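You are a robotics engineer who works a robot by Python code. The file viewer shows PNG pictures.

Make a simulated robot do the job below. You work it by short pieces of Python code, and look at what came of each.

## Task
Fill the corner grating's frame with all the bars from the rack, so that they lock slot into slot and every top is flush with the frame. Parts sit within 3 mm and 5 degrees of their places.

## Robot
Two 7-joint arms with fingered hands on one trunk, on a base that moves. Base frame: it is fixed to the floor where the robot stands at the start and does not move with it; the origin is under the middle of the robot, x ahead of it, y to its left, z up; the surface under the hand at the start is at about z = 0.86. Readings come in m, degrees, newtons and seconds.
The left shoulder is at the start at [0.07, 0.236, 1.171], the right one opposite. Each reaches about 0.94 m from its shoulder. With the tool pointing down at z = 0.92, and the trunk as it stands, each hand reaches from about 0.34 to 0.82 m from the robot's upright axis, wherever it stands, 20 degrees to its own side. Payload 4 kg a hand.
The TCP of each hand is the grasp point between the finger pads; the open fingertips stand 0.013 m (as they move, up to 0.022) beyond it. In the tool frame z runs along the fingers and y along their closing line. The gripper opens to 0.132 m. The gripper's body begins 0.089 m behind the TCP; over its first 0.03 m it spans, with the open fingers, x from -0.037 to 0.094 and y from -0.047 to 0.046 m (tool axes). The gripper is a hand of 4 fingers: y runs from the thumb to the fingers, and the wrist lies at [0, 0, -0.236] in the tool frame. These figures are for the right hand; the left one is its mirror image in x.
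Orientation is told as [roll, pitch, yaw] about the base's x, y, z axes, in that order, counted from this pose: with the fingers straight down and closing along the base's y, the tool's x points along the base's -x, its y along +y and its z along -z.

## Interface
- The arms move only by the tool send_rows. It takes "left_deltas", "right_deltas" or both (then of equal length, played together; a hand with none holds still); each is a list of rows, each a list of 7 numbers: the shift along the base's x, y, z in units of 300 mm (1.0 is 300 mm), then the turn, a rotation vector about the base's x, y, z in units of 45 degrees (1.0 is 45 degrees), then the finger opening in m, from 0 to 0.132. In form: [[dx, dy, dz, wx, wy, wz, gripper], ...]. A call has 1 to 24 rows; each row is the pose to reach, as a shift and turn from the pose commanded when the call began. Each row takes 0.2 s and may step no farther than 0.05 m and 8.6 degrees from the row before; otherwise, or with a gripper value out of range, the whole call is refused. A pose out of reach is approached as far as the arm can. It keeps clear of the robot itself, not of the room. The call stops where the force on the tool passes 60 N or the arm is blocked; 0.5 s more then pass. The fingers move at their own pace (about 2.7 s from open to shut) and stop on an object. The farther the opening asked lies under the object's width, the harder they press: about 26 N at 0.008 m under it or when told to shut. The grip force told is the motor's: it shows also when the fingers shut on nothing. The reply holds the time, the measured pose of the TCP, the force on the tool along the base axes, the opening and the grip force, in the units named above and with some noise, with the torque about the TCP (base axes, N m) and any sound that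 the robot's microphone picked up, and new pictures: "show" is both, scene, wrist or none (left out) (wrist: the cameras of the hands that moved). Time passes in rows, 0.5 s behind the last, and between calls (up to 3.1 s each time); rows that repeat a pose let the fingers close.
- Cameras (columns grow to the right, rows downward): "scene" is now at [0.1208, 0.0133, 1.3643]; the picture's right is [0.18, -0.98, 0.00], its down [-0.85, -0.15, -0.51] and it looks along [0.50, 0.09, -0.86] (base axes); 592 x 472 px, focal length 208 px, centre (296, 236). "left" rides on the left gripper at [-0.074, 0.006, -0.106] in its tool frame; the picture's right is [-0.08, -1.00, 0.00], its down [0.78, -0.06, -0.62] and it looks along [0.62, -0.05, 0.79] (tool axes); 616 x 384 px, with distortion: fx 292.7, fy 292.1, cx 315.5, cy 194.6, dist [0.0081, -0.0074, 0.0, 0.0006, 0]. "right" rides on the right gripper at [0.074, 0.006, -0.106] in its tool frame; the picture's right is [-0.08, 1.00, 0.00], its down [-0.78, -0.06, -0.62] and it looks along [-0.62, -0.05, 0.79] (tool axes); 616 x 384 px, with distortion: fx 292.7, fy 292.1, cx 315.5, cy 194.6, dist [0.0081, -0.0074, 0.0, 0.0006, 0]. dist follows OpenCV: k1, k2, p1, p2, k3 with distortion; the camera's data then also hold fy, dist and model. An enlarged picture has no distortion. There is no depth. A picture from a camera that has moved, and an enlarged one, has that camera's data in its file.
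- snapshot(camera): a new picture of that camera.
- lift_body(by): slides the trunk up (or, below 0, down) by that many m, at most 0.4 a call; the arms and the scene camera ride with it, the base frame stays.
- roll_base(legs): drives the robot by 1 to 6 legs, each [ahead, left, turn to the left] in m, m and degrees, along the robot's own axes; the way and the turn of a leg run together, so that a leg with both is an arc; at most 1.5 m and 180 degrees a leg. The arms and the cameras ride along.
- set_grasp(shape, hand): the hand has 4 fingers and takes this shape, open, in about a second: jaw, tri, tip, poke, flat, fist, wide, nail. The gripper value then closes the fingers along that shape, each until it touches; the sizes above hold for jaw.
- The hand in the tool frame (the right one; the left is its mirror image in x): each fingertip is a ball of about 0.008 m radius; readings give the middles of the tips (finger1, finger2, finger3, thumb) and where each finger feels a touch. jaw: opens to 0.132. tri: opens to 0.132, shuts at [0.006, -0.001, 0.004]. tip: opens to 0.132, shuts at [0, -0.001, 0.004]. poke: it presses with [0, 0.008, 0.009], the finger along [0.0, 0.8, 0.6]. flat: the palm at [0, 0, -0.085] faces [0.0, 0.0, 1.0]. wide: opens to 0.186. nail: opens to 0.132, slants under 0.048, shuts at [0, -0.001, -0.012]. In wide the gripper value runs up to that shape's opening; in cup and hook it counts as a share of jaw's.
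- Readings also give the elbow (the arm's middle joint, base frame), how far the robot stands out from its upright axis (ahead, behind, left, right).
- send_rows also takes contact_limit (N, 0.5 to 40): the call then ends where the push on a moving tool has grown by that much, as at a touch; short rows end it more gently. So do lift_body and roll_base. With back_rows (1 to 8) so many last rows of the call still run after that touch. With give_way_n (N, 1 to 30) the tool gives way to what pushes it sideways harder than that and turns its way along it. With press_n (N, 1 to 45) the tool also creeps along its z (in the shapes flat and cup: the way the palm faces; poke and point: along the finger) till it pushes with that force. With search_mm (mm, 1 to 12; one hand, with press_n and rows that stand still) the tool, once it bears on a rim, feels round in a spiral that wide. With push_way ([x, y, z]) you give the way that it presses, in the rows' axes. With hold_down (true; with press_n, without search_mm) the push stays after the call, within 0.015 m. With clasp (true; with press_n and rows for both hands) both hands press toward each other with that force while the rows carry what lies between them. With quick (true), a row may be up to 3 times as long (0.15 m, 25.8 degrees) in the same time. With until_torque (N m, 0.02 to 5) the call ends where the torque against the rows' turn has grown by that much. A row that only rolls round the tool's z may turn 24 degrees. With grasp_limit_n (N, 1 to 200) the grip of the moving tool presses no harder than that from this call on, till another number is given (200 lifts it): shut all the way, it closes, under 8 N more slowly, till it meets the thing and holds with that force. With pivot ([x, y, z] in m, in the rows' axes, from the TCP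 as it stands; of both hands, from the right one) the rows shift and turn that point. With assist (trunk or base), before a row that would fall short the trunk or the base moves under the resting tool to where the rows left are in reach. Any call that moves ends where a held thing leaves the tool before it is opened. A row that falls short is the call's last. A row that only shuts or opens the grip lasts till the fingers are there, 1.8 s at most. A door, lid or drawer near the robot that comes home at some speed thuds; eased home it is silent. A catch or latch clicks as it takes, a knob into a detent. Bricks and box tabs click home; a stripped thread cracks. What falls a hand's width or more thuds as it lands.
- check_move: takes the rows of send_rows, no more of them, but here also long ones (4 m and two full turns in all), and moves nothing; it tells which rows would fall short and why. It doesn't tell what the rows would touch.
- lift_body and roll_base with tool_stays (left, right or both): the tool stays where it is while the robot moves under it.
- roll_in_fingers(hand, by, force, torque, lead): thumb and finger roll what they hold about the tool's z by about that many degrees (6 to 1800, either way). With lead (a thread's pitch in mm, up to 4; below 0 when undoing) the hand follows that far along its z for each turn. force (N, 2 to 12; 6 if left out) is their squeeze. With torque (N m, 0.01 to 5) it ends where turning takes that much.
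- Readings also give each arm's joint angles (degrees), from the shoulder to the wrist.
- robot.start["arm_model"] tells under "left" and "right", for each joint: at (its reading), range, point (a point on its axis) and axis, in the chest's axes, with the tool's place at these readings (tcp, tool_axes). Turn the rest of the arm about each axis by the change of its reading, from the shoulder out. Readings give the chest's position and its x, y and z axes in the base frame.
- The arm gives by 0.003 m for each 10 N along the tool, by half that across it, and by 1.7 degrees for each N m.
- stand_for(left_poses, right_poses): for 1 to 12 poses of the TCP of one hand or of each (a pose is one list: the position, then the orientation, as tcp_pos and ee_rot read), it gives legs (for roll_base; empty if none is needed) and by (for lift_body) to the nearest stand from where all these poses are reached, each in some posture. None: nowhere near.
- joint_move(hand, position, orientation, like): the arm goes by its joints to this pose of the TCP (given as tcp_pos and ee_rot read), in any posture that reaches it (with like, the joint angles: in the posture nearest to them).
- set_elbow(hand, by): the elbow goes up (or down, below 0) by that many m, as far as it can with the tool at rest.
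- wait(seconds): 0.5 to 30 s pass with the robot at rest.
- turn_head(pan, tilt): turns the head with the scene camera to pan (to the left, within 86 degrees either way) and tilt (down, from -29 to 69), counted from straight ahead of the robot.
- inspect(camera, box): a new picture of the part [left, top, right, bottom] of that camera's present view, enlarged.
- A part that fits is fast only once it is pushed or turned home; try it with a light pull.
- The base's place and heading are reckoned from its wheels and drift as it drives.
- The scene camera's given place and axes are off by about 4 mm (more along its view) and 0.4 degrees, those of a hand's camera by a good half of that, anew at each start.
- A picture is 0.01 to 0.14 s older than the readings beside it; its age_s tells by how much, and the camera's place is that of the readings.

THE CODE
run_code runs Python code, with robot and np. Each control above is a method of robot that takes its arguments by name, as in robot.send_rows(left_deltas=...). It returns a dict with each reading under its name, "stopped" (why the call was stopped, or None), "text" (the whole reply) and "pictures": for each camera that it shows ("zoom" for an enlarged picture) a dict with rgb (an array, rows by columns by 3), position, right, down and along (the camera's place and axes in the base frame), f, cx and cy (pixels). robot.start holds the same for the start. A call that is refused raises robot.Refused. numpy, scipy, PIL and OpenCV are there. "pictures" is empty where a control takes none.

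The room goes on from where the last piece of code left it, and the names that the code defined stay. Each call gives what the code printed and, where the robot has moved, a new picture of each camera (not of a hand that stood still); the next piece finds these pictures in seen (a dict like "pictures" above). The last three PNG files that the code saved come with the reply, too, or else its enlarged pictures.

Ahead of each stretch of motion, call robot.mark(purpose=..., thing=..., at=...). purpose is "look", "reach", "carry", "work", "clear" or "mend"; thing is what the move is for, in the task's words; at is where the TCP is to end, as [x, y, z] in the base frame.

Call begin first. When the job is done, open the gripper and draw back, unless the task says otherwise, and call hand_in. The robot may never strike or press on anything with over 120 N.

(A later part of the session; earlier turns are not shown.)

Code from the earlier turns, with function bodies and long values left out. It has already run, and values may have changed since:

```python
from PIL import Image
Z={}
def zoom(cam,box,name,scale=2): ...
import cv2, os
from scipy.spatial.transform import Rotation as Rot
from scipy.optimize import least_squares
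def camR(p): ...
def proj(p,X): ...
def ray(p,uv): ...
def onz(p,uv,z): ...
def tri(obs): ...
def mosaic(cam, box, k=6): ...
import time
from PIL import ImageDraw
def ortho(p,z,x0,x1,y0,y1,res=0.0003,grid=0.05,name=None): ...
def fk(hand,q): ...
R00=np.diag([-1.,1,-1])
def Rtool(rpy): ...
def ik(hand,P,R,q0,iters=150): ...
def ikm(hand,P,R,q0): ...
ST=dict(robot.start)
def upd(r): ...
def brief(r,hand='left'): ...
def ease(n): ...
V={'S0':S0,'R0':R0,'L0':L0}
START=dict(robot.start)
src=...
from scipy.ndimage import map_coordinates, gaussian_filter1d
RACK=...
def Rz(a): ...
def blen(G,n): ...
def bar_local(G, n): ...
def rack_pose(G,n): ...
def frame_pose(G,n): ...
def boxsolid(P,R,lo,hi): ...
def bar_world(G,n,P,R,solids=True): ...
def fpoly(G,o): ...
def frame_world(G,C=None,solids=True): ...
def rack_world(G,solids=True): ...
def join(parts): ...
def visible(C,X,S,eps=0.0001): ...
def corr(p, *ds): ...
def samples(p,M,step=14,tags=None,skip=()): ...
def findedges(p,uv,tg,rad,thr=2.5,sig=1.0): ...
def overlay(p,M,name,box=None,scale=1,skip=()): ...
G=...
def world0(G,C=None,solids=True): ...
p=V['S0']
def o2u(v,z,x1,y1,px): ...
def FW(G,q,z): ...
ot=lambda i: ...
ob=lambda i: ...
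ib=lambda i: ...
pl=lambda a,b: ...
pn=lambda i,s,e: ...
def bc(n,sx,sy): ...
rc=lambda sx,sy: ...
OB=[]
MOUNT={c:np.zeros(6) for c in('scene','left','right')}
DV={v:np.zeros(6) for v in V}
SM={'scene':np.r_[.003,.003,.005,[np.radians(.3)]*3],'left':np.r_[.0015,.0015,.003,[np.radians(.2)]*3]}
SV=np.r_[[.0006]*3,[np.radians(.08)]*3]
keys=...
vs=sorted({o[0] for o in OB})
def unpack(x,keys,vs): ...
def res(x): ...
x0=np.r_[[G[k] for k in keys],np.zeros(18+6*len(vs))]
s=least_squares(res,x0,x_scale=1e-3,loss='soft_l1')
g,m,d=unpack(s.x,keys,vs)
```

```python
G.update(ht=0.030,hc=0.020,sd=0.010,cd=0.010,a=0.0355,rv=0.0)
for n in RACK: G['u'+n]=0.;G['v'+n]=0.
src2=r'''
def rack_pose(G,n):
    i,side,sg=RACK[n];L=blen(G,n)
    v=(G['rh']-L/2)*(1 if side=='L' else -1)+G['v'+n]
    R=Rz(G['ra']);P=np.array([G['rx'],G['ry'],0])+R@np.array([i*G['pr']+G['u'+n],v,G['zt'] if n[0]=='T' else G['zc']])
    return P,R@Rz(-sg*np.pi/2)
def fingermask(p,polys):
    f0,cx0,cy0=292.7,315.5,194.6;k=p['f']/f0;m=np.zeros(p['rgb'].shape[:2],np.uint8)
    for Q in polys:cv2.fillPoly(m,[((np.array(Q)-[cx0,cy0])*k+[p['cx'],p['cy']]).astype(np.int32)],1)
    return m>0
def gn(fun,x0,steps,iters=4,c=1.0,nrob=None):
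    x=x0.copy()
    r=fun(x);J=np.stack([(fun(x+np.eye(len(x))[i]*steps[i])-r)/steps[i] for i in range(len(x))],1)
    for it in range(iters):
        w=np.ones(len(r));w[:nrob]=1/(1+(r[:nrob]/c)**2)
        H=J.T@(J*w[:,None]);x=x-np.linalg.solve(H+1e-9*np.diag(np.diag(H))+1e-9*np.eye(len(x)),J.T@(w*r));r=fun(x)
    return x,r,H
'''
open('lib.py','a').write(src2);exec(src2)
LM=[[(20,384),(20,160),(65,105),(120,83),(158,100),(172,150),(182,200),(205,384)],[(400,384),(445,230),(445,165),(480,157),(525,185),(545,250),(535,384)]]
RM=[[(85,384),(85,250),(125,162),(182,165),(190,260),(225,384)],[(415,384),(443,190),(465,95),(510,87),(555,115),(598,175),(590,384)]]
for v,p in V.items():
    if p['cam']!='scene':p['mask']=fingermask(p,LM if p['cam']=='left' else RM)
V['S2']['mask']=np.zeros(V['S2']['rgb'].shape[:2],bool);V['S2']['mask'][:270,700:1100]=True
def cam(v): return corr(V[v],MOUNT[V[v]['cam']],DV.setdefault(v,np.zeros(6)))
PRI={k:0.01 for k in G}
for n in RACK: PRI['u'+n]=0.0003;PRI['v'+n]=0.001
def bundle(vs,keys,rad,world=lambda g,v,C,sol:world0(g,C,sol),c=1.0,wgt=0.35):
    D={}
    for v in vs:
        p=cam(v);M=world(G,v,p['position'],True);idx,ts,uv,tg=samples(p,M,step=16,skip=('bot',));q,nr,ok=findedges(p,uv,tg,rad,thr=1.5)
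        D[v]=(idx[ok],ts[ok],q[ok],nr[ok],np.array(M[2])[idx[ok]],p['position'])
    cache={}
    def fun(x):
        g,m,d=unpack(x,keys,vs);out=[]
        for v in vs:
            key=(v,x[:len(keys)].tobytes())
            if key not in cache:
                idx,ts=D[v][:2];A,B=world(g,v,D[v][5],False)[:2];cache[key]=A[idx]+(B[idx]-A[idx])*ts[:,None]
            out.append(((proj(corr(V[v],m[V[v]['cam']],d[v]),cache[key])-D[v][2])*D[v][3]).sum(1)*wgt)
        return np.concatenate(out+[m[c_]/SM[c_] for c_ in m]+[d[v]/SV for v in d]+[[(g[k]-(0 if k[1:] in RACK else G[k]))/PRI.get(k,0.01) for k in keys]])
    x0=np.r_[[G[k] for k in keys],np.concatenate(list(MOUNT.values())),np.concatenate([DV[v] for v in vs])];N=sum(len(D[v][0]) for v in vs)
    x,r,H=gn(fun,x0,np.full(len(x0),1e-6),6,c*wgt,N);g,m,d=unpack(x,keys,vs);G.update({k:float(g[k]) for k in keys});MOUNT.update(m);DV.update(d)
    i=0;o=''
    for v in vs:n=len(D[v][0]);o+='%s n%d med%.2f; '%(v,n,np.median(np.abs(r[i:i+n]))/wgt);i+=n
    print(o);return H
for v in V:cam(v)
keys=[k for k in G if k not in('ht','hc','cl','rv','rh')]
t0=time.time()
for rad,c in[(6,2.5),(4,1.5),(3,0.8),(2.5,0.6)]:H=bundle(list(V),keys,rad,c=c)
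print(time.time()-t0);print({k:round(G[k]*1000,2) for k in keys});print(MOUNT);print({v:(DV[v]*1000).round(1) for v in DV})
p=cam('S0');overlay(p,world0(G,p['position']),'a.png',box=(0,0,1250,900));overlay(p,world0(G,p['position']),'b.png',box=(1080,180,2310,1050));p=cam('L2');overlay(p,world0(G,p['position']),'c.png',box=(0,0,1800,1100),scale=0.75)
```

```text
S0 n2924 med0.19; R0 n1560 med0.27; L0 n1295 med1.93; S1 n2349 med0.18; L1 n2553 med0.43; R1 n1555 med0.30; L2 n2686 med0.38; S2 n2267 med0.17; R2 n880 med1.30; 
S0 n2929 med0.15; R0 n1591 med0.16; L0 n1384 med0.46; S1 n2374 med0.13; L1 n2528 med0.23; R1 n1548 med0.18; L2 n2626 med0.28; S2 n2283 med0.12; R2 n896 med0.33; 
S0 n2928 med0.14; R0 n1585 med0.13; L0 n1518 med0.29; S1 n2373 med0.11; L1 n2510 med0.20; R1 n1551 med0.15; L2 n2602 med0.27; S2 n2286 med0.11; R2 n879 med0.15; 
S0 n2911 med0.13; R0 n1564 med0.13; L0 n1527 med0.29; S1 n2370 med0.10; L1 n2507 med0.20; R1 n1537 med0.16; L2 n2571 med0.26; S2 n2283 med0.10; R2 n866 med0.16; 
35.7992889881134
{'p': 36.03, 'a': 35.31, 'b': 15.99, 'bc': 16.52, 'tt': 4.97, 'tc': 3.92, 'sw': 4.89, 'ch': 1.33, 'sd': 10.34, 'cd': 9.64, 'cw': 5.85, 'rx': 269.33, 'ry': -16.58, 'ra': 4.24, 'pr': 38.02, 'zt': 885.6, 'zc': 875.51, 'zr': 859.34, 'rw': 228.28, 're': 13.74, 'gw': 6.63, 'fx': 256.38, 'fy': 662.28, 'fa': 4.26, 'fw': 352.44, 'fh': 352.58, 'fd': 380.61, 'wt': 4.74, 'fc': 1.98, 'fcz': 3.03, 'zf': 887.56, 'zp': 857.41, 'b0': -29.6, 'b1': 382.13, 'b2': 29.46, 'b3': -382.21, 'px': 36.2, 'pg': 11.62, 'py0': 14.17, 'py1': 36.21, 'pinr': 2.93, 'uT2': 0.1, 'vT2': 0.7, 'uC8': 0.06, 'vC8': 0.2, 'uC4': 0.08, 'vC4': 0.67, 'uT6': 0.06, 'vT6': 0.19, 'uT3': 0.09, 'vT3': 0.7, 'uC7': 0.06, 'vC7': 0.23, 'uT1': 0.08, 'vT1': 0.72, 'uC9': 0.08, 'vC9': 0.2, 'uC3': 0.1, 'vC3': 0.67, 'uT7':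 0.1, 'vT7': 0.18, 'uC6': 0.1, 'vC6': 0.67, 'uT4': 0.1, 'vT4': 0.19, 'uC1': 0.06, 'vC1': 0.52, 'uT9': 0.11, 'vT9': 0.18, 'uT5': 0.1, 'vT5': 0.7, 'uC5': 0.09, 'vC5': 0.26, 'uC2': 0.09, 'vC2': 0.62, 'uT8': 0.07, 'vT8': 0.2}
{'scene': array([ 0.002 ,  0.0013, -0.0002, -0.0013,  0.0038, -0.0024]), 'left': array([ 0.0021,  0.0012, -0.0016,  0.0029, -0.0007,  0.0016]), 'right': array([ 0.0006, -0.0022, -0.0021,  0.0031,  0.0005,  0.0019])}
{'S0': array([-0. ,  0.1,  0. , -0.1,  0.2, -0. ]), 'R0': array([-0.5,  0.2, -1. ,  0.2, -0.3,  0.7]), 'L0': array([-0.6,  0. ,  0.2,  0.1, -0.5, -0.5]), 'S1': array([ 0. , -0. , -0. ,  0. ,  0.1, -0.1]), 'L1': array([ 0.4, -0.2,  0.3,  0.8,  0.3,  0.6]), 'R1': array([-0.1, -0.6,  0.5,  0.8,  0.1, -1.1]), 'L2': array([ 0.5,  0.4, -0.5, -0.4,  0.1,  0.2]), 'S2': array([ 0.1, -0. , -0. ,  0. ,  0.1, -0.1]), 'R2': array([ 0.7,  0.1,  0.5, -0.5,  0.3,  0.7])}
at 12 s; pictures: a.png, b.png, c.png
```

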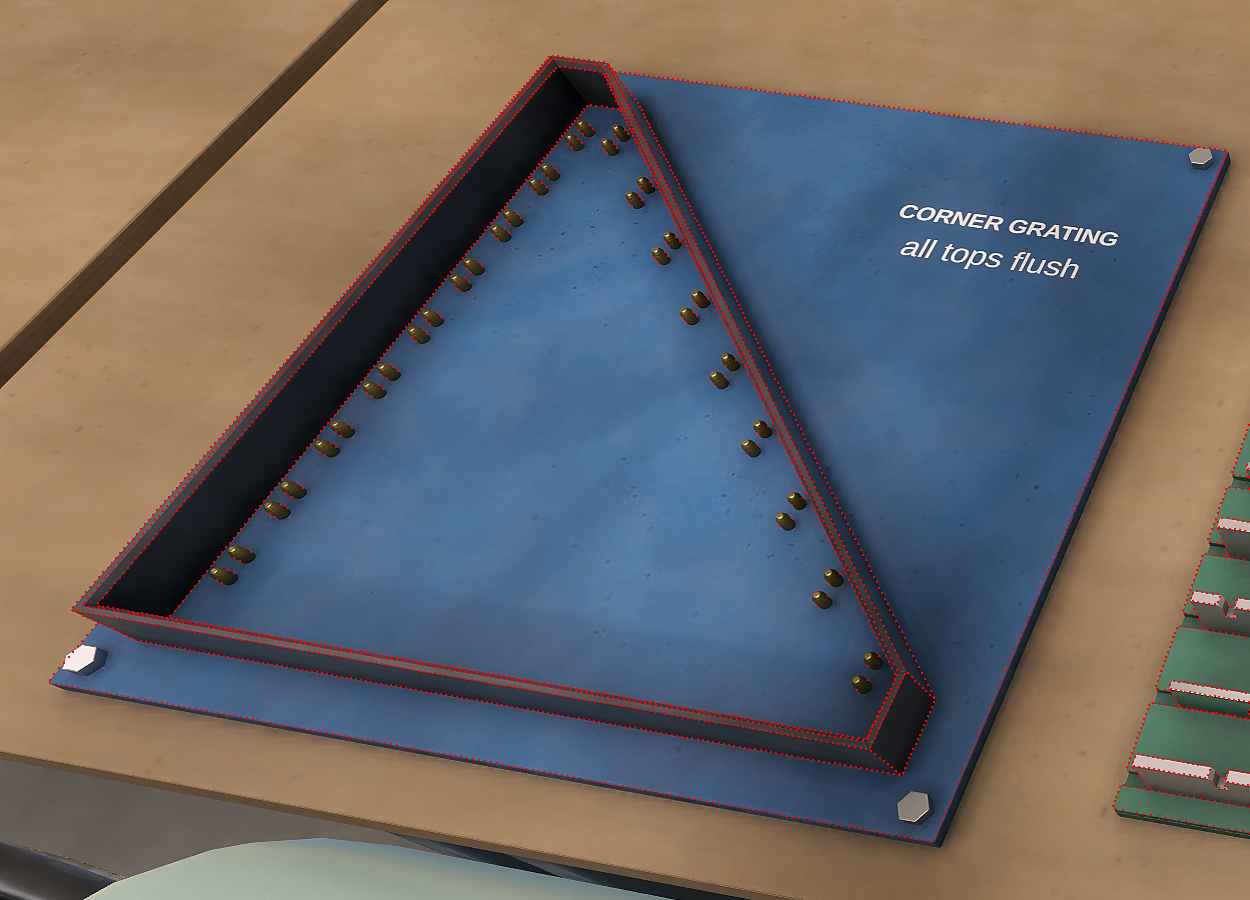

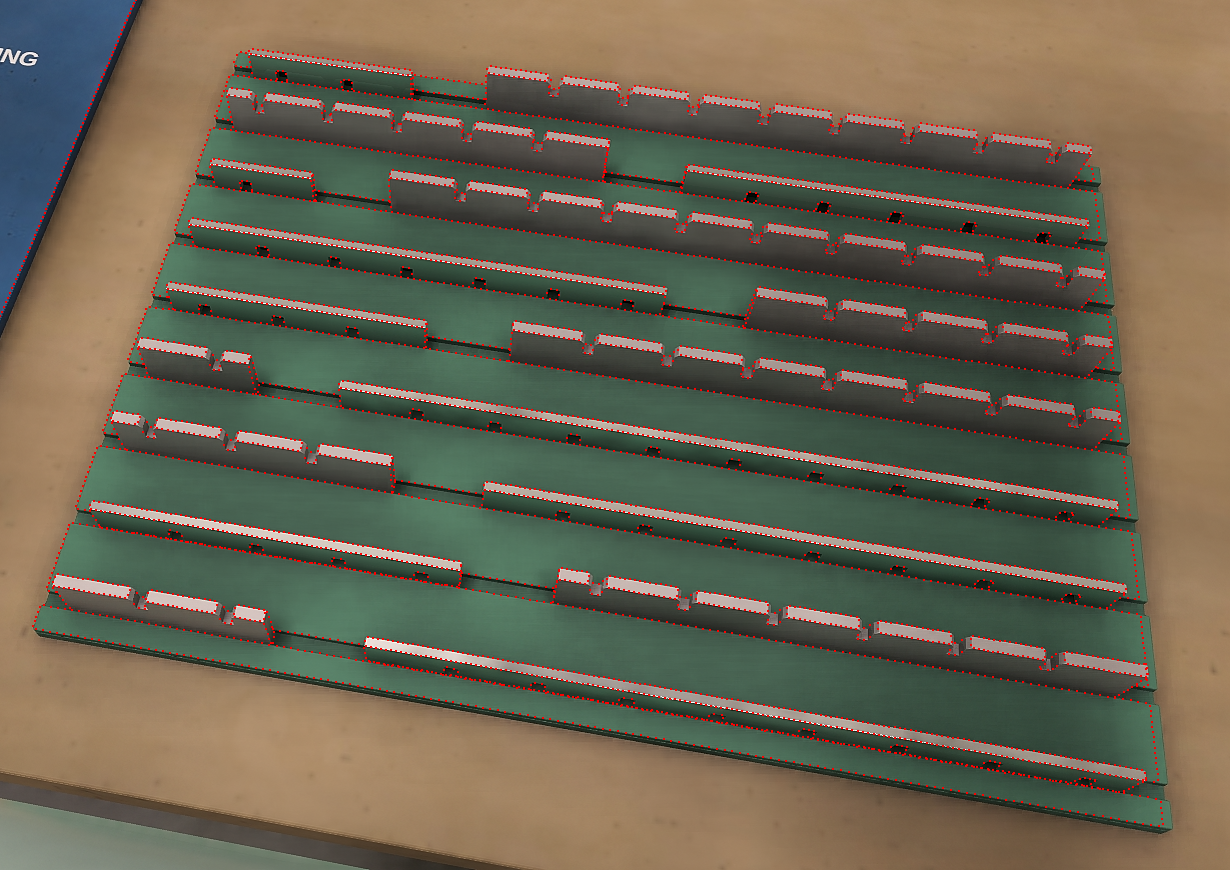

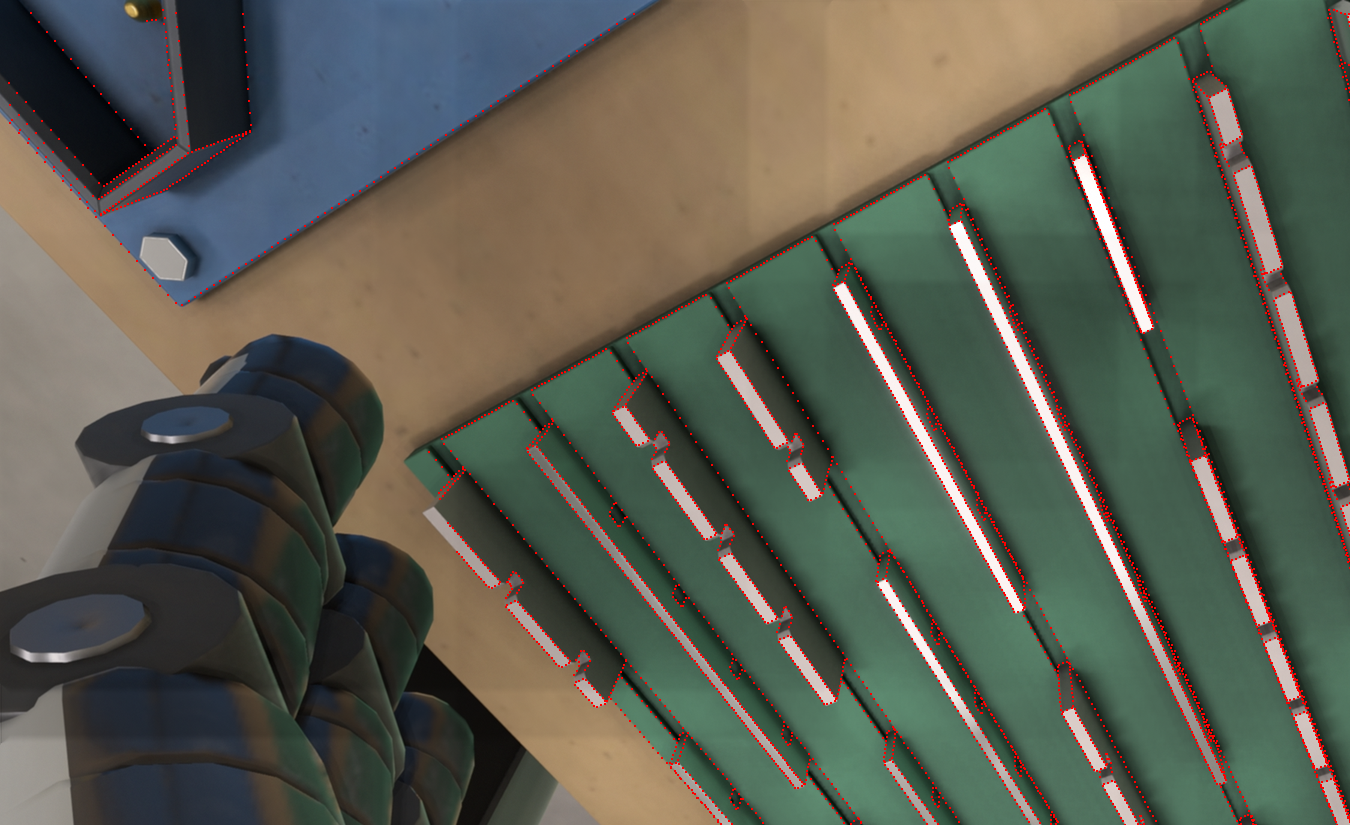

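```python
src3=r'''
def plan(P0,R0,P1,R1,g0,g1,via=(),yaw=None,vmax=0.042,wmax=8.2,nmin=3,rot_span=(0,1),g_span=(0,1),easing=0.5):
    # rows along a rounded polyline; yaw: signed turn about z in degrees (for turns near 180)
    pts=np.array([P0,*via,P1],float)
    for _ in range(4):
        if len(pts)>2:
            q=[pts[0]]
            for i in range(1,len(pts)-1):q+=[0.75*pts[i]+0.25*pts[i-1],0.75*pts[i]+0.25*pts[i+1]] if _ else [pts[i]+(pts[i-1]-pts[i])*min(0.4,0.015/np.linalg.norm(pts[i-1]-pts[i])),pts[i]+(pts[i+1]-pts[i])*min(0.4,0.04/np.linalg.norm(pts[i+1]-pts[i]))]
            pts=np.array(q+[pts[-1]])
    sl=np.r_[0,np.cumsum(np.linalg.norm(np.diff(pts,axis=0),axis=1))];L=max(sl[-1],1e-9)
    if yaw is None: yaw=0.
    rest=Rot.from_matrix(R1@(Rz(np.radians(yaw))@R0).T).as_rotvec()
    for n in range(nmin,200):
        s=np.linspace(0,1,n+1);s=(1-easing)*s+easing*(3*s**2-2*s**3)
        P=np.stack([np.interp(s*L,sl,pts[:,i]) for i in range(3)],1)
        lin=np.linspace(0,1,n+1);s0,s1=np.interp(rot_span,s,lin);u=np.clip((lin-s0)/(s1-s0),0,1);u=0.75*u+0.25*(3*u**2-2*u**3)
        Rs=[Rot.from_rotvec(rest*x)*Rot.from_rotvec([0,0,np.radians(yaw)*x]) for x in u]
        if np.linalg.norm(np.diff(P,axis=0),axis=1).max()<=vmax and max((Rs[i+1]*Rs[i].inv()).magnitude() for i in range(n))<=np.radians(wmax):break
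    gg=g0+(g1-g0)*np.clip((s-g_span[0])/(g_span[1]-g_span[0]),0,1)
    return [(P[i],Rs[i].as_matrix()@R0,float(gg[i])) for i in range(1,n+1)]
def torows(way,P0=None,R0=None):
    P0=CMD['P'] if P0 is None else P0;R0=CMD['R'] if R0 is None else R0
    return [[*map(float,(P-P0)/0.3),*map(float,Rot.from_matrix(R@R0.T).as_rotvec()/np.radians(45)),g] for P,R,g in way]
def play(way,check=True,**kw):
    nc=int(np.ceil(len(way)/24));m=int(np.ceil(len(way)/nc))
    if check:
        sub=way[::nc] if nc>1 else way
        t=robot.check_move(left_deltas=torows(sub))['text']
        if 'every row is in reach' not in t: raise RuntimeError(t)
    for i in range(0,len(way),m):
        w=way[i:i+m];r=upd(robot.send_rows(left_deltas=torows(w),**kw))
        CMD.update(P=w[-1][0].copy(),R=w[-1][1].copy(),g=w[-1][2]);brief(r)
        if r['stopped'] or 'short' in r['text'] or 'sound' in r['text'] or 'heard' in r['text']:print(r['text'][:500])
        if r['stopped']:
            CMD.update(P=np.array(r['left_tcp_pos']),R=Rtool(r['left_ee_rot']));return r
    return r
def go(P,R=None,g=None,check=True,opts={},**kw):
    return play(plan(CMD['P'],CMD['R'],np.array(P,float),CMD['R'] if R is None else R,CMD['g'],CMD['g'] if g is None else g,**kw),check,**opts)
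'''
open('lib.py','a').write(src3);exec(src3)
CMD=dict(P=np.array([0.47,0.2,1.10]),R=Rtool([0,0,60]),g=0.132)
P,R=rack_pose(G,'T9');print(P)
Rg=Rtool([0,0,90+np.degrees(G['ra'])])
tgt=P+[-0.001,0,0.03]
robot.mark(purpose='reach',thing='longest tall bar on the rack',at=[*map(float,P)])
r=go(tgt,Rg,0.02,g_span=(0,0.5),nmin=12);print(r['left_fingertips'])
```

```text
[ 0.4978 -0.0612  0.8856]
t 15.2 stop None | [0.4934, -0.0619, 0.9161] [0.4, -0.1, 90.4] F [0.4, 0.6, -0.3] T [-0.02, 0.01, -0.02] w 0.0218 0.1 q [92.7, -4.6, -119.2, 79.9, -61.3, 7.7, -3.8] chest [0.0031, -0.0026, 1.3609]
[[-0.0226, 0.0174, 0.0053], [0.0005, 0.0169, 0.0053], [0.0223, 0.0168, 0.0058], [0.0002, -0.019, 0.003]]
at 15 s; pictures: scene, left
```

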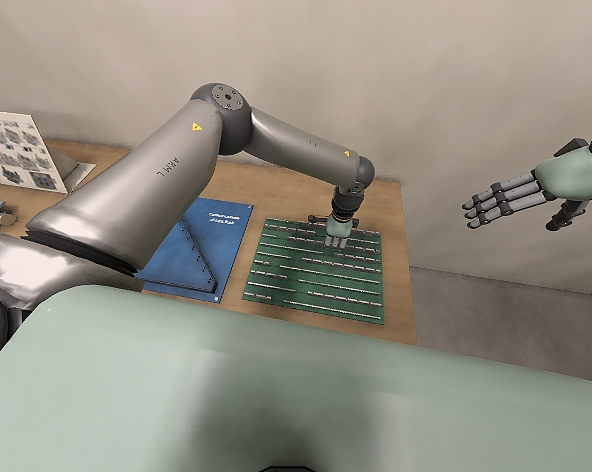

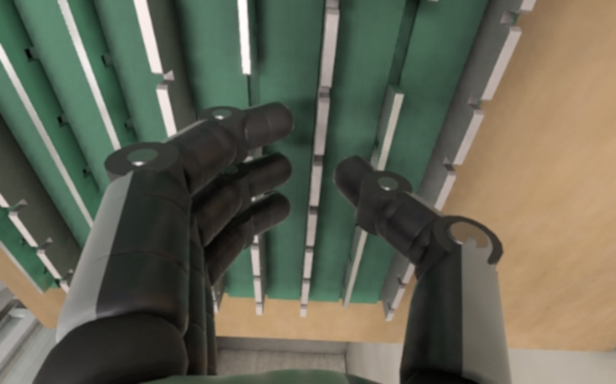

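```python
p=mosaic('left',[0,0,616,384],k=3);V['L3']=p;p['st']=dict(ST)
print({a:b for a,b in p.items() if a not in('rgb','st')})
Image.fromarray(p['rgb'][150:900,250:1600]).save('a.png')
def toolcam(hand='left'):
    # nominal camera in the tool frame from the latest readings
    out=[]
    for v,st in [('L0',START),('L2',V['L2']['st']),('L3',V['L3']['st'])]:
        R=Rtool(st['left_ee_rot']);out.append(np.vstack([R.T@(V[v]['position']-st['left_tcp_pos']),camR(V[v])@R]))
    return out
for o in toolcam():print(o)
s=mosaic('scene',[295,190,395,270]);Image.fromarray(s['rgb']).resize((1200,960),Image.LANCZOS).save('b.png')
```

```text
{'f': 878.0999999999999, 'cx': 946.5, 'cy': 583.8, 'position': array([0.4893, 0.0127, 1.0211]), 'right': array([ 0.9963,  0.0861, -0.0053]), 'down': array([ 0.0711, -0.7849,  0.6156]), 'along': array([ 0.0487, -0.6136, -0.7882]), 'cam': 'left'}
[[-0.0741  0.0058 -0.1044]
 [-0.0763 -0.9971 -0.0004]
 [ 0.7833 -0.0597 -0.6188]
 [ 0.617  -0.0475  0.7855]]
[[-0.074   0.0071 -0.1051]
 [-0.0767 -0.9971  0.0004]
 [ 0.7854 -0.0607 -0.6161]
 [ 0.6143 -0.0469  0.7877]]
[[-0.0748  0.0043 -0.1048]
 [-0.0791 -0.9969 -0.0015]
 [ 0.7843 -0.0613 -0.6173]
 [ 0.6153 -0.05    0.7867]]
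at 15 s; pictures: a.png, b.png
```

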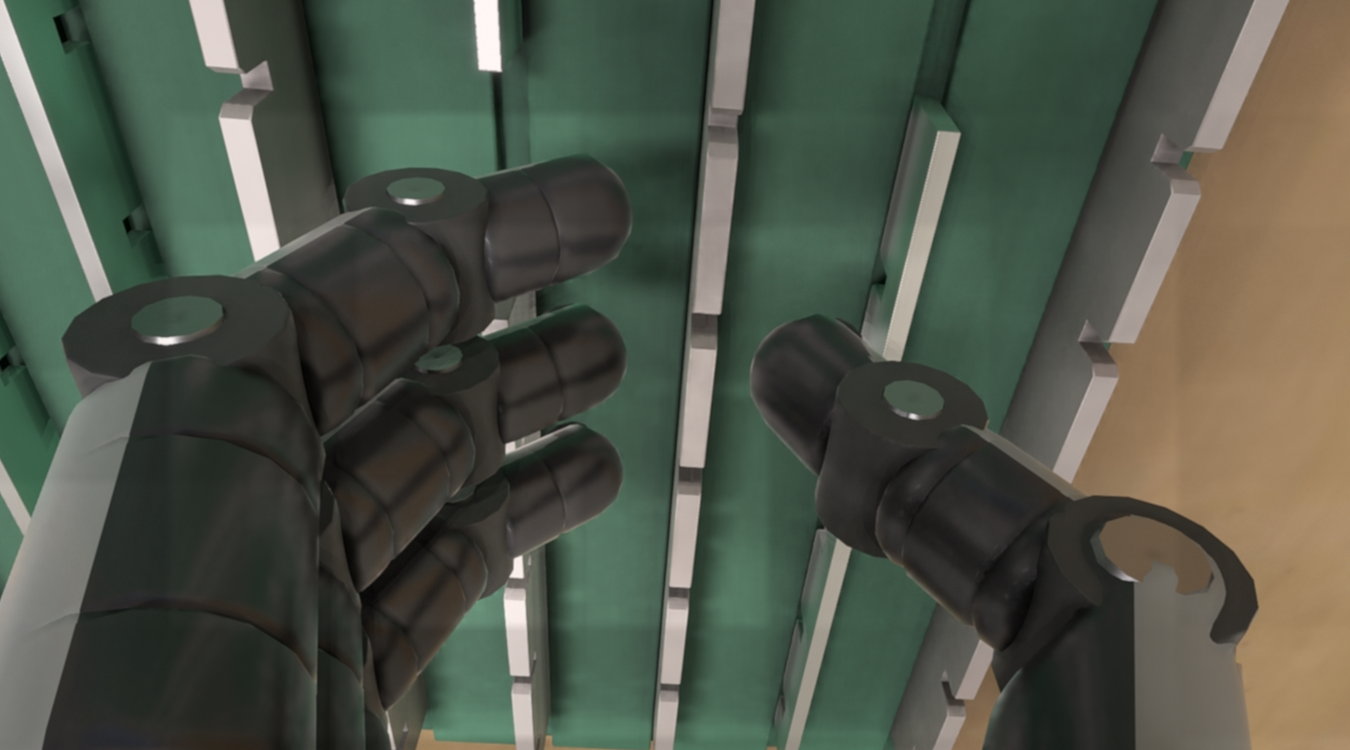

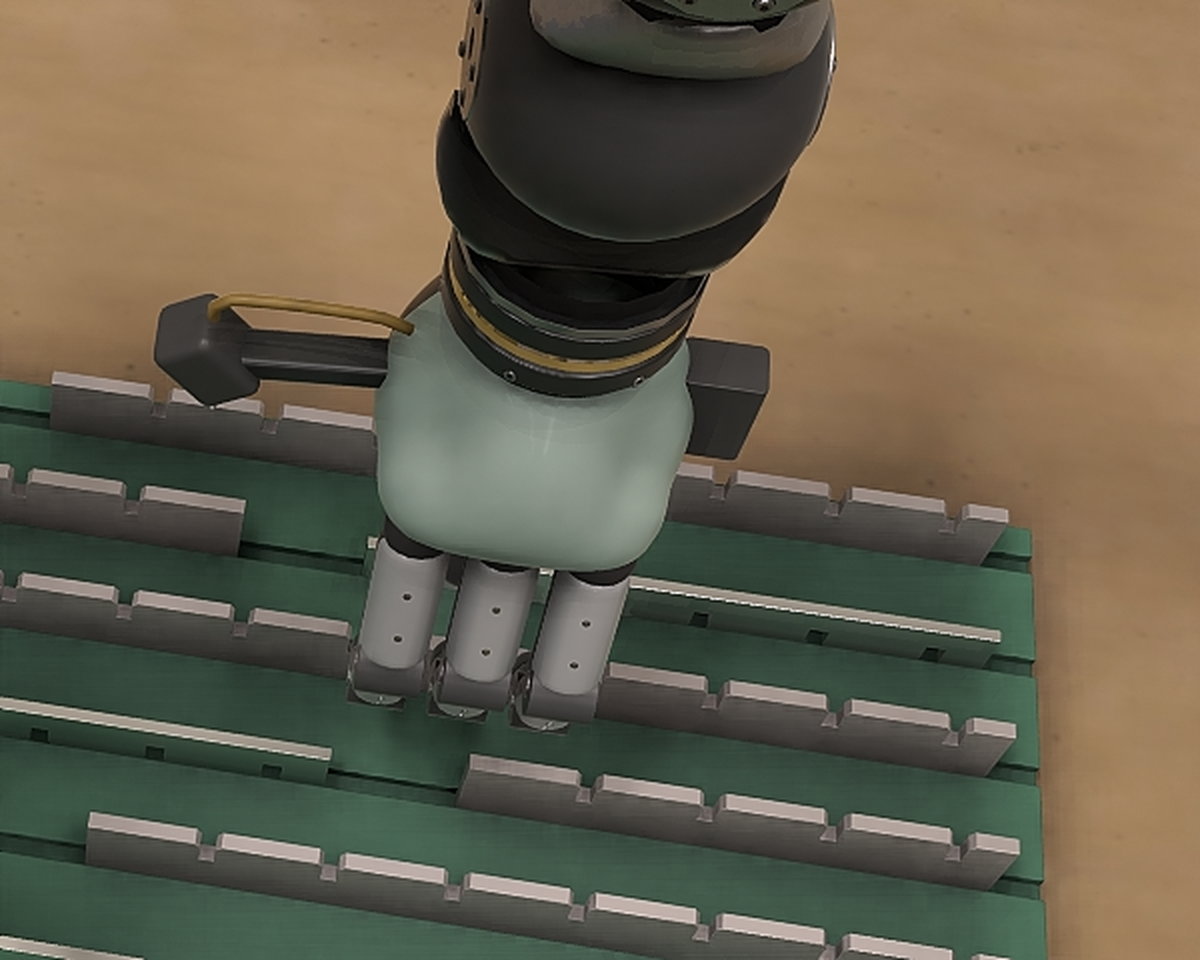

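```python
Rn=np.array([[-0.0768,-0.997,0.0],[0.7845,-0.0605,-0.6172],[0.6153,-0.0476,0.7869]]);U,_,Vt=np.linalg.svd(Rn);Rn=U@Vt
TC=dict(position=np.array([-0.074,0.006,-0.1053]),right=Rn[0],down=Rn[1],along=Rn[2])
def incam(p):
    q=dict(p);q.update(TC);return corr(q,MOUNT['left'])
pt=incam(V['L3'])
def onx(p,uv,x):
    d=ray(p,uv);return p['position']+d*((x-p['position'][0])/d[0])
for n,uv,x in [('f1 tip',(585,212),-0.0226),('f2 tip',(585,352),0),('f3 tip',(588,466),0.0226),('f1 dip',(415,190),-0.0325),('f2 dip',(438,358),-0.0095),('f1 pip',(177,318),-0.0335),('f1dip rim',(345,195),-0.0315),('th tip',(803,370),0),('th dip',(913,399),-0.0105),('th rim',(986,412),-0.0095),('th pip',(1155,550),-0.0115)]:
    print(n,onx(pt,np.array(uv)+[250,150],x)*1000)
print(proj(pt,np.array(ST['left_fingertips']))-[250,150])
src4=r'''
def autofingermask(p,grow=9):
    im=cv2.GaussianBlur(p['rgb'],(0,0),2).astype(float);return None
def localize(p,M,rads=(30,14,7,4,2.5),skip=('bot',),d0=None,step=16,verbose=True,thr=1.5):
    # p already with mount correction; returns the extra 6-vector
    d=np.zeros(6) if d0 is None else d0.copy()
    for rad in rads:
        q=corr(p,d);idx,ts,uv,tg=samples(q,M,step=step,skip=skip,tags=(('top','end','otop','plate','rim','pin','obot','ibot') if rad>10 else None));e,nr,ok=findedges(q,uv,tg,rad,thr=thr,sig=max(1,rad/10))
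        X=(M[0][idx]+(M[1][idx]-M[0][idx])*ts[:,None])[ok];e=e[ok];nr=nr[ok];w=0.35*min(1,4/rad)
        d,r,H=gn(lambda x:np.r_[((proj(corr(p,x),X)-e)*nr).sum(1)*w,x/(SV*2)],d,np.full(6,1e-6),10,max(0.6,rad/4)*w,len(X))
    med=np.median(np.abs(r[:len(X)]))/w
    if verbose:print('loc n',len(X),'med %.2f'%med,'d',(d*1000).round(2))
    return d,med
def handpose(q):
    # tool pose from a corrected left camera
    t=corr(dict(TC),MOUNT['left']);R=camR(q).T@camR(t);return q['position']-R@t['position'],R
def rpy(R):return Rot.from_matrix(R@R00.T).as_euler('xyz',degrees=True)
'''
open('lib.py','a').write(src4);exec(src4)
G['rw2']=0.2327
import re
s_=src[src.index('def rack_world'):src.index('def join')].replace("for y in(-h,h)","for y in(-G['rw2'],h)").replace("xs[j],-h,z","xs[j],-G['rw2'],z").replace("xs[i],-h,z-0.01","xs[i],-G['rw2'],z-0.01");exec(s_);open('lib.py','a').write('\n'+s_)
JM=[[(20,384),(65,310),(100,150),(195,103),(280,95),(300,115),(296,220),(225,285),(222,384)],[(395,384),(408,275),(345,225),(328,165),(355,148),(410,168),(500,215),(520,384)]]
V['L3']['mask']=fingermask(V['L3'],JM)
p=corr(V['L3'],MOUNT['left']);d,med=localize(p,world0(G,p['position']));DV['L3']=d
P,R=handpose(cam('L3'));print(P,rpy(R),CMD['P'],rpy(CMD['R']));P,R=handpose(p);print(P,rpy(R))
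overlay(cam('L3'),world0(G,p['position']),'a.png',scale=0.75)
```

```text
f1 tip [-22.6     15.4138   7.4764]
f2 tip [ 0.    15.415  6.885]
f3 tip [22.6    14.9336  6.5283]
f1 dip [-32.5     32.6557 -11.8856]
f2 dip [ -9.5     32.5941 -11.3655]
f1 pip [-33.5     44.3211 -43.4456]
f1dip rim [-31.5     40.4913 -12.3219]
th tip [  0.     -18.264    5.6914]
th dip [-10.5    -28.9035 -15.4594]
th rim [ -9.5    -38.6246 -15.9401]
th pip [-11.5    -49.2735 -41.956 ]
[[568.8031 217.6016]
 [574.2091 359.7731]
 [576.452  466.7889]
 [809.2986 381.2541]]
loc n 1076 med 0.23 d [-1.65  0.63  0.68  0.06 -0.16  1.7 ]
[ 0.4938 -0.0621  0.9155] [ 0.2661 -0.1013 90.4437] [ 0.4968 -0.0612  0.9156] [ 0.      0.     90.2431]
[ 0.4954 -0.0611  0.9156] [ 0.3181 -0.0941 90.5262]
at 15 s; pictures: a.png
```

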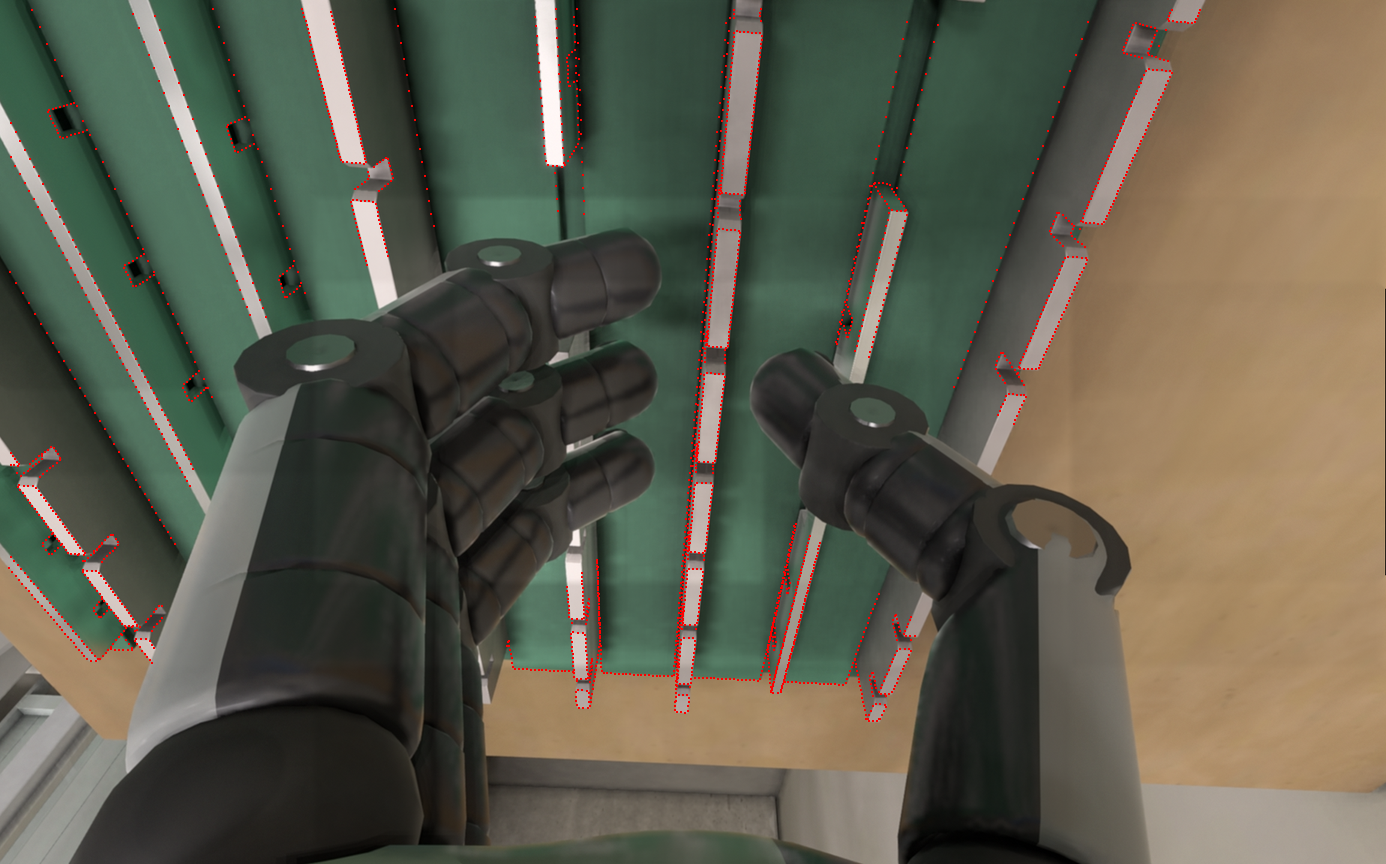

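```python
src5=r'''
def aim(Pv,Rv,Pd,Rd):
    return CMD['P']+(Pd-Pv),Rd@Rv.T@CMD['R']
def grasp_pose(n,yaw,shift=0.,depth=0.0005):
    P,R=rack_pose(G,n);Rd=Rtool([0,0,yaw+np.degrees(G['ra'])])
    return P+R[:,0]*shift+Rd[:,1]*YMID-[0,0,depth],Rd
'''
open('lib.py','a').write(src5);exec(src5);YMID=0.0012
Pv,Rv=handpose(cam('L3'));Pd,Rd=grasp_pose('T9',90,0.001);P1,R1=aim(Pv,Rv,Pd,Rd);print(Pd,P1,rpy(R1))
way=plan(CMD['P'],CMD['R'],P1,R1,0.02,0.014,via=[P1+[0,0,0.016]],nmin=5,g_span=(0,0.5),rot_span=(0,0.6))
r=play(way)
p=mosaic('left',[100,0,520,330],k=3);p['mask']=fingermask(p,JM);p['st']=dict(ST);V['L4']=p
q=corr(p,MOUNT['left']);DV['L4'],med=localize(q,world0(G,q['position']));Pv,Rv=handpose(cam('L4'));print('vis',Pv,rpy(Rv),'want',Pd,rpy(Rd),r['left_fingertips'])
overlay(cam('L4'),world0(G,q['position']),'a.png')
```

```text
[ 0.4966 -0.0622  0.8851] [ 0.4995 -0.0613  0.8852] [-0.2664  0.1004 90.042 ]
t 16.9 stop None | [0.4981, -0.0612, 0.8855] [-0.2, -0.2, 89.9] F [-0.2, -0.4, 0.0] T [0.0, 0.01, 0.0] w 0.0147 0.2 q [89.5, -5.8, -121.4, 76.4, -59.3, 6.2, -5.9] chest [0.0031, -0.0028, 1.3609]
loc n 605 med 0.31 d [-0.31 -0.55  1.31  0.33  1.21  1.2 ]
vis [ 0.4969 -0.0615  0.8848] [-0.1636 -0.2518 89.9151] want [ 0.4966 -0.0622  0.8851] [ 0.      0.     90.2431] [[-0.0236, 0.0154, 0.0054], [-0.0011, 0.0143, 0.0051], [0.0228, 0.0147, 0.0051], [0.0008, -0.0157, 0.0035]]
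at 17 s; pictures: scene, left, a.png
```

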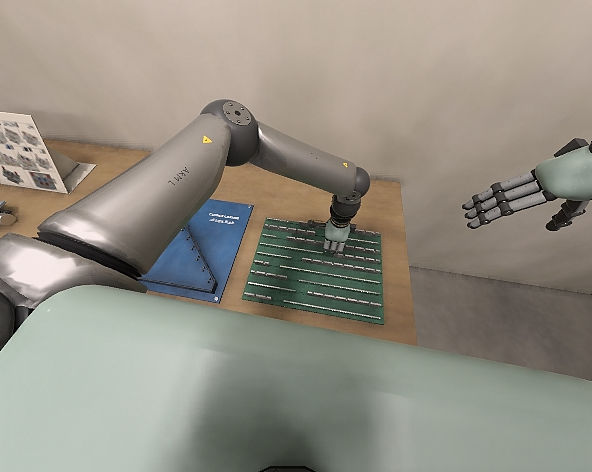

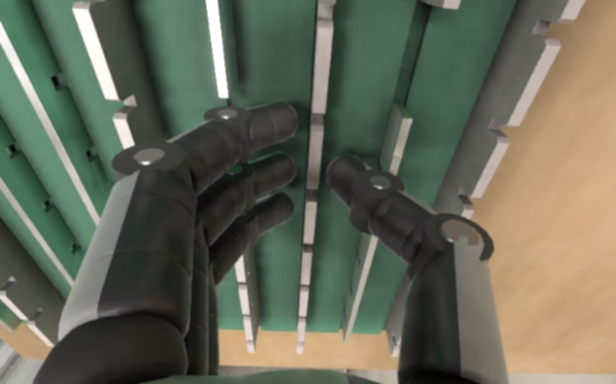

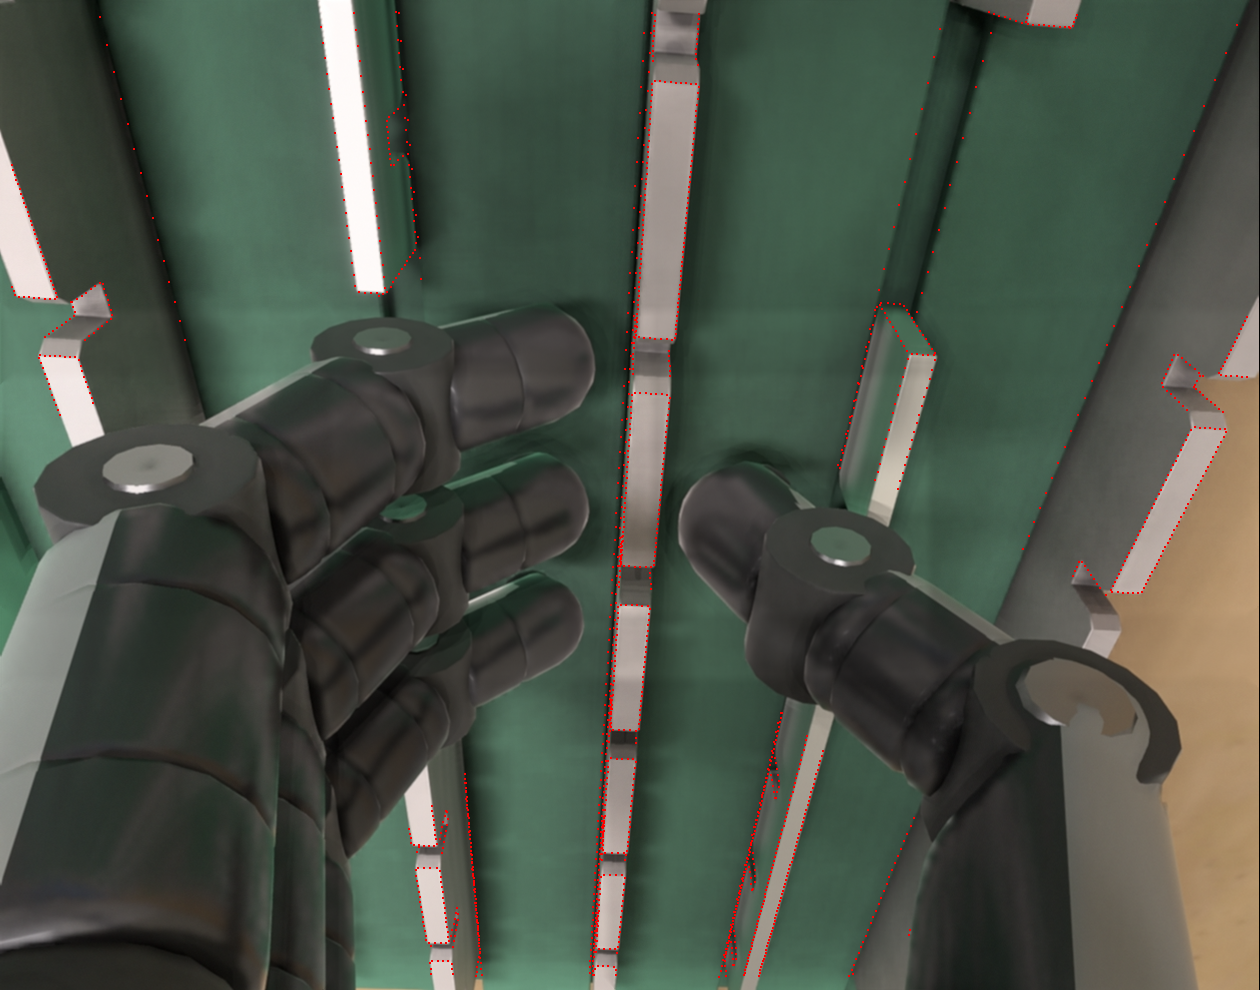

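```python
r=play([(CMD['P'],CMD['R'],0.0)],check=False);print(r['text'])
p=mosaic('left',[200,0,420,380],k=3);Image.fromarray(p['rgb']).save('a.png')
```

```text
t 18.8 stop None | [0.4981, -0.0611, 0.8852] [0.0, -0.2, 89.9] F [-2.0, 0.0, -1.1] T [-0.02, 0.07, 0.01] w 0.0012 26.4 q [89.4, -5.8, -121.5, 76.3, -59.3, 6.3, -6.0] chest [0.0031, -0.0029, 1.3608]
t: 18.8
left_tcp_pos: [0.4981, -0.0611, 0.8852]
left_ee_rot: [0.0, -0.2, 89.9]
left_wrist_force: [-2.0, 0.0, -1.1]
left_mean force: [-0.82, 0.03, 0.02]
left_ft_torque: [-0.02, 0.07, 0.01]
left_grip_width: 0.0012
left_gripper_force: 26.4
left_shape: jaw
left_fingertips: [[-0.0229, 0.0064, 0.005], [-0.0006, 0.0069, 0.0046], [0.0224, 0.0069, 0.0053], [0.0, -0.0092, 0.0026]]
left_touch: [[-0.0223, 0.0018, 0.0047], [0.0004, 0.0028, 0.0053], [0.0228, 0.0018, 0.0049], [-0.0003, -0.0027, 0.0024]]
left_joint angles: [89.4, -5.8, -121.5, 76.3, -59.3, 6.3, -6.0]
left_elbow: [0.4097, 0.1723, 1.3409]
right_tcp_pos: [0.4257, -0.369, 1.2199]
right_ee_rot: [-0.1, 0.0, 0.0]
right_wrist_force: [-0.1, -0.3, 0.3]
right_mean force: [-0.14, 0.09, 0.05]
right_ft_torque: [0.02, -0.02, 0.0]
right_grip_width: 0.1321
right_gripper_force: 0.0
right_shape: jaw
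right_fingertips: [[0.0237, 0.0734, 0.0046], [-0.0002, 0.0736, 0.0048], [-0.0228, 0.0745, 0.0049], [-0.0001, -0.0753, 0.0036]]
right_joint angles: [156.8, 57.3, -141.9, 119.2, -83.6, 30.9, 48.1]
right_elbow: [0.172, -0.5174, 1.541]
left joints allow a turn about the tool's z of: [180.0, -190.0]
trunk travel left (down, up): [-0.84, 0.1]
robot x, y, heading: [-0.0006, -0.0032, 0.2]
stands out: [0.555, 0.288, 0.296, 0.604]
chest position: [0.0031, -0.0029, 1.3608]
chest axes: [[1.0, 0.0, -0.0033], [0.0, 1.0, 0.0018], [0.0033, -0.0018, 1.0]]
head pan, tilt: [10.1, 59.4]
at 19 s; pictures: scene, left, a.png
```

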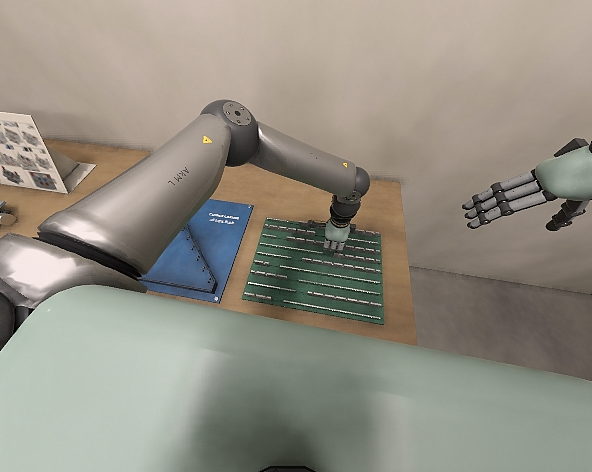

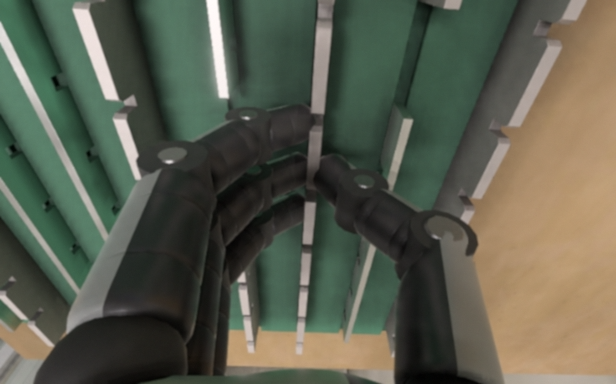

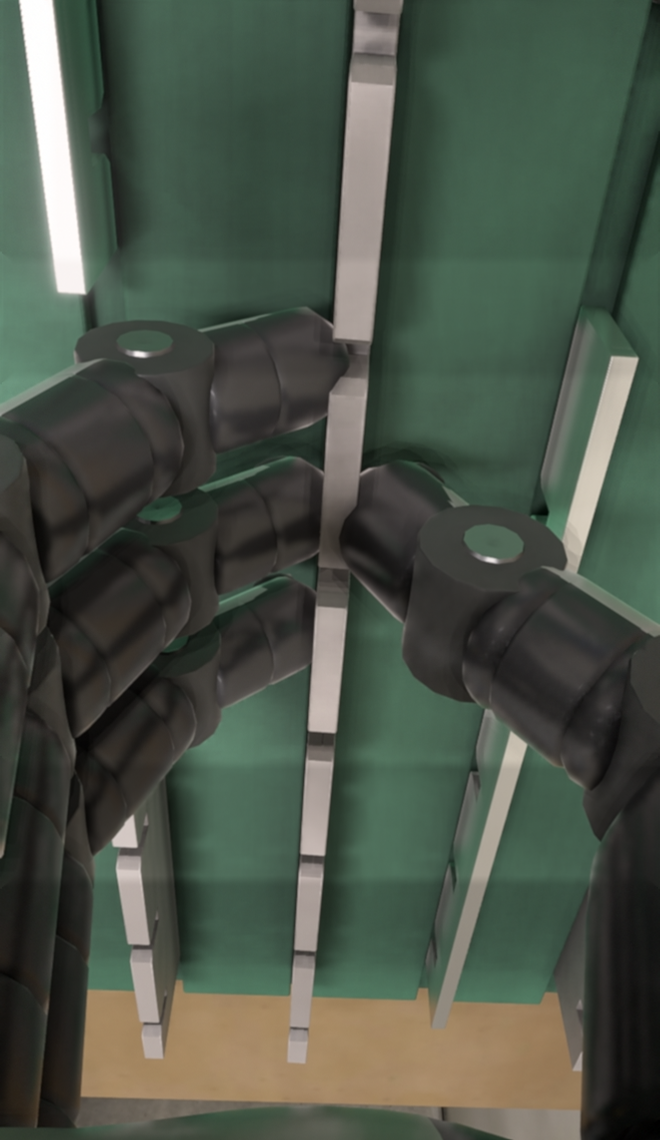

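```python
Pf,Rf=frame_pose(G,'T9')
robot.mark(purpose='carry',thing='longest tall bar, to its pins in the frame',at=[*map(float,Pf)])
r=go(CMD['P']+[0,0,0.05],nmin=5);print(r['left_touch'],r['left_fingertips'])
p=mosaic('left',[100,0,520,384],k=3);p['mask']=fingermask(p,JM);p['st']=dict(ST);V['L5']=p
Image.fromarray(p['rgb']).save('a.png')
s=mosaic('scene',[290,200,390,280]);Image.fromarray(s['rgb']).resize((1200,960),Image.LANCZOS).save('b.png')
```

```text
t 20.8 stop None | [0.4982, -0.0634, 0.9356] [-0.1, -0.2, 89.9] F [0.8, -0.5, -3.6] T [0.0, 0.01, -0.03] w 0.0012 26.1 q [95.9, -4.6, -119.6, 81.7, -61.0, 9.6, -2.7] chest [0.0035, -0.0029, 1.3608]
[[-0.0228, 0.0017, 0.0054], [0.0002, 0.0029, 0.0044], [0.0227, 0.0019, 0.0051], [-0.0001, -0.0035, 0.0025]] [[-0.023, 0.0083, 0.0045], [-0.0006, 0.0069, 0.0046], [0.0224, 0.0069, 0.0053], [0.0, -0.0092, 0.0026]]
at 21 s; pictures: scene, left, a.png, b.png
```

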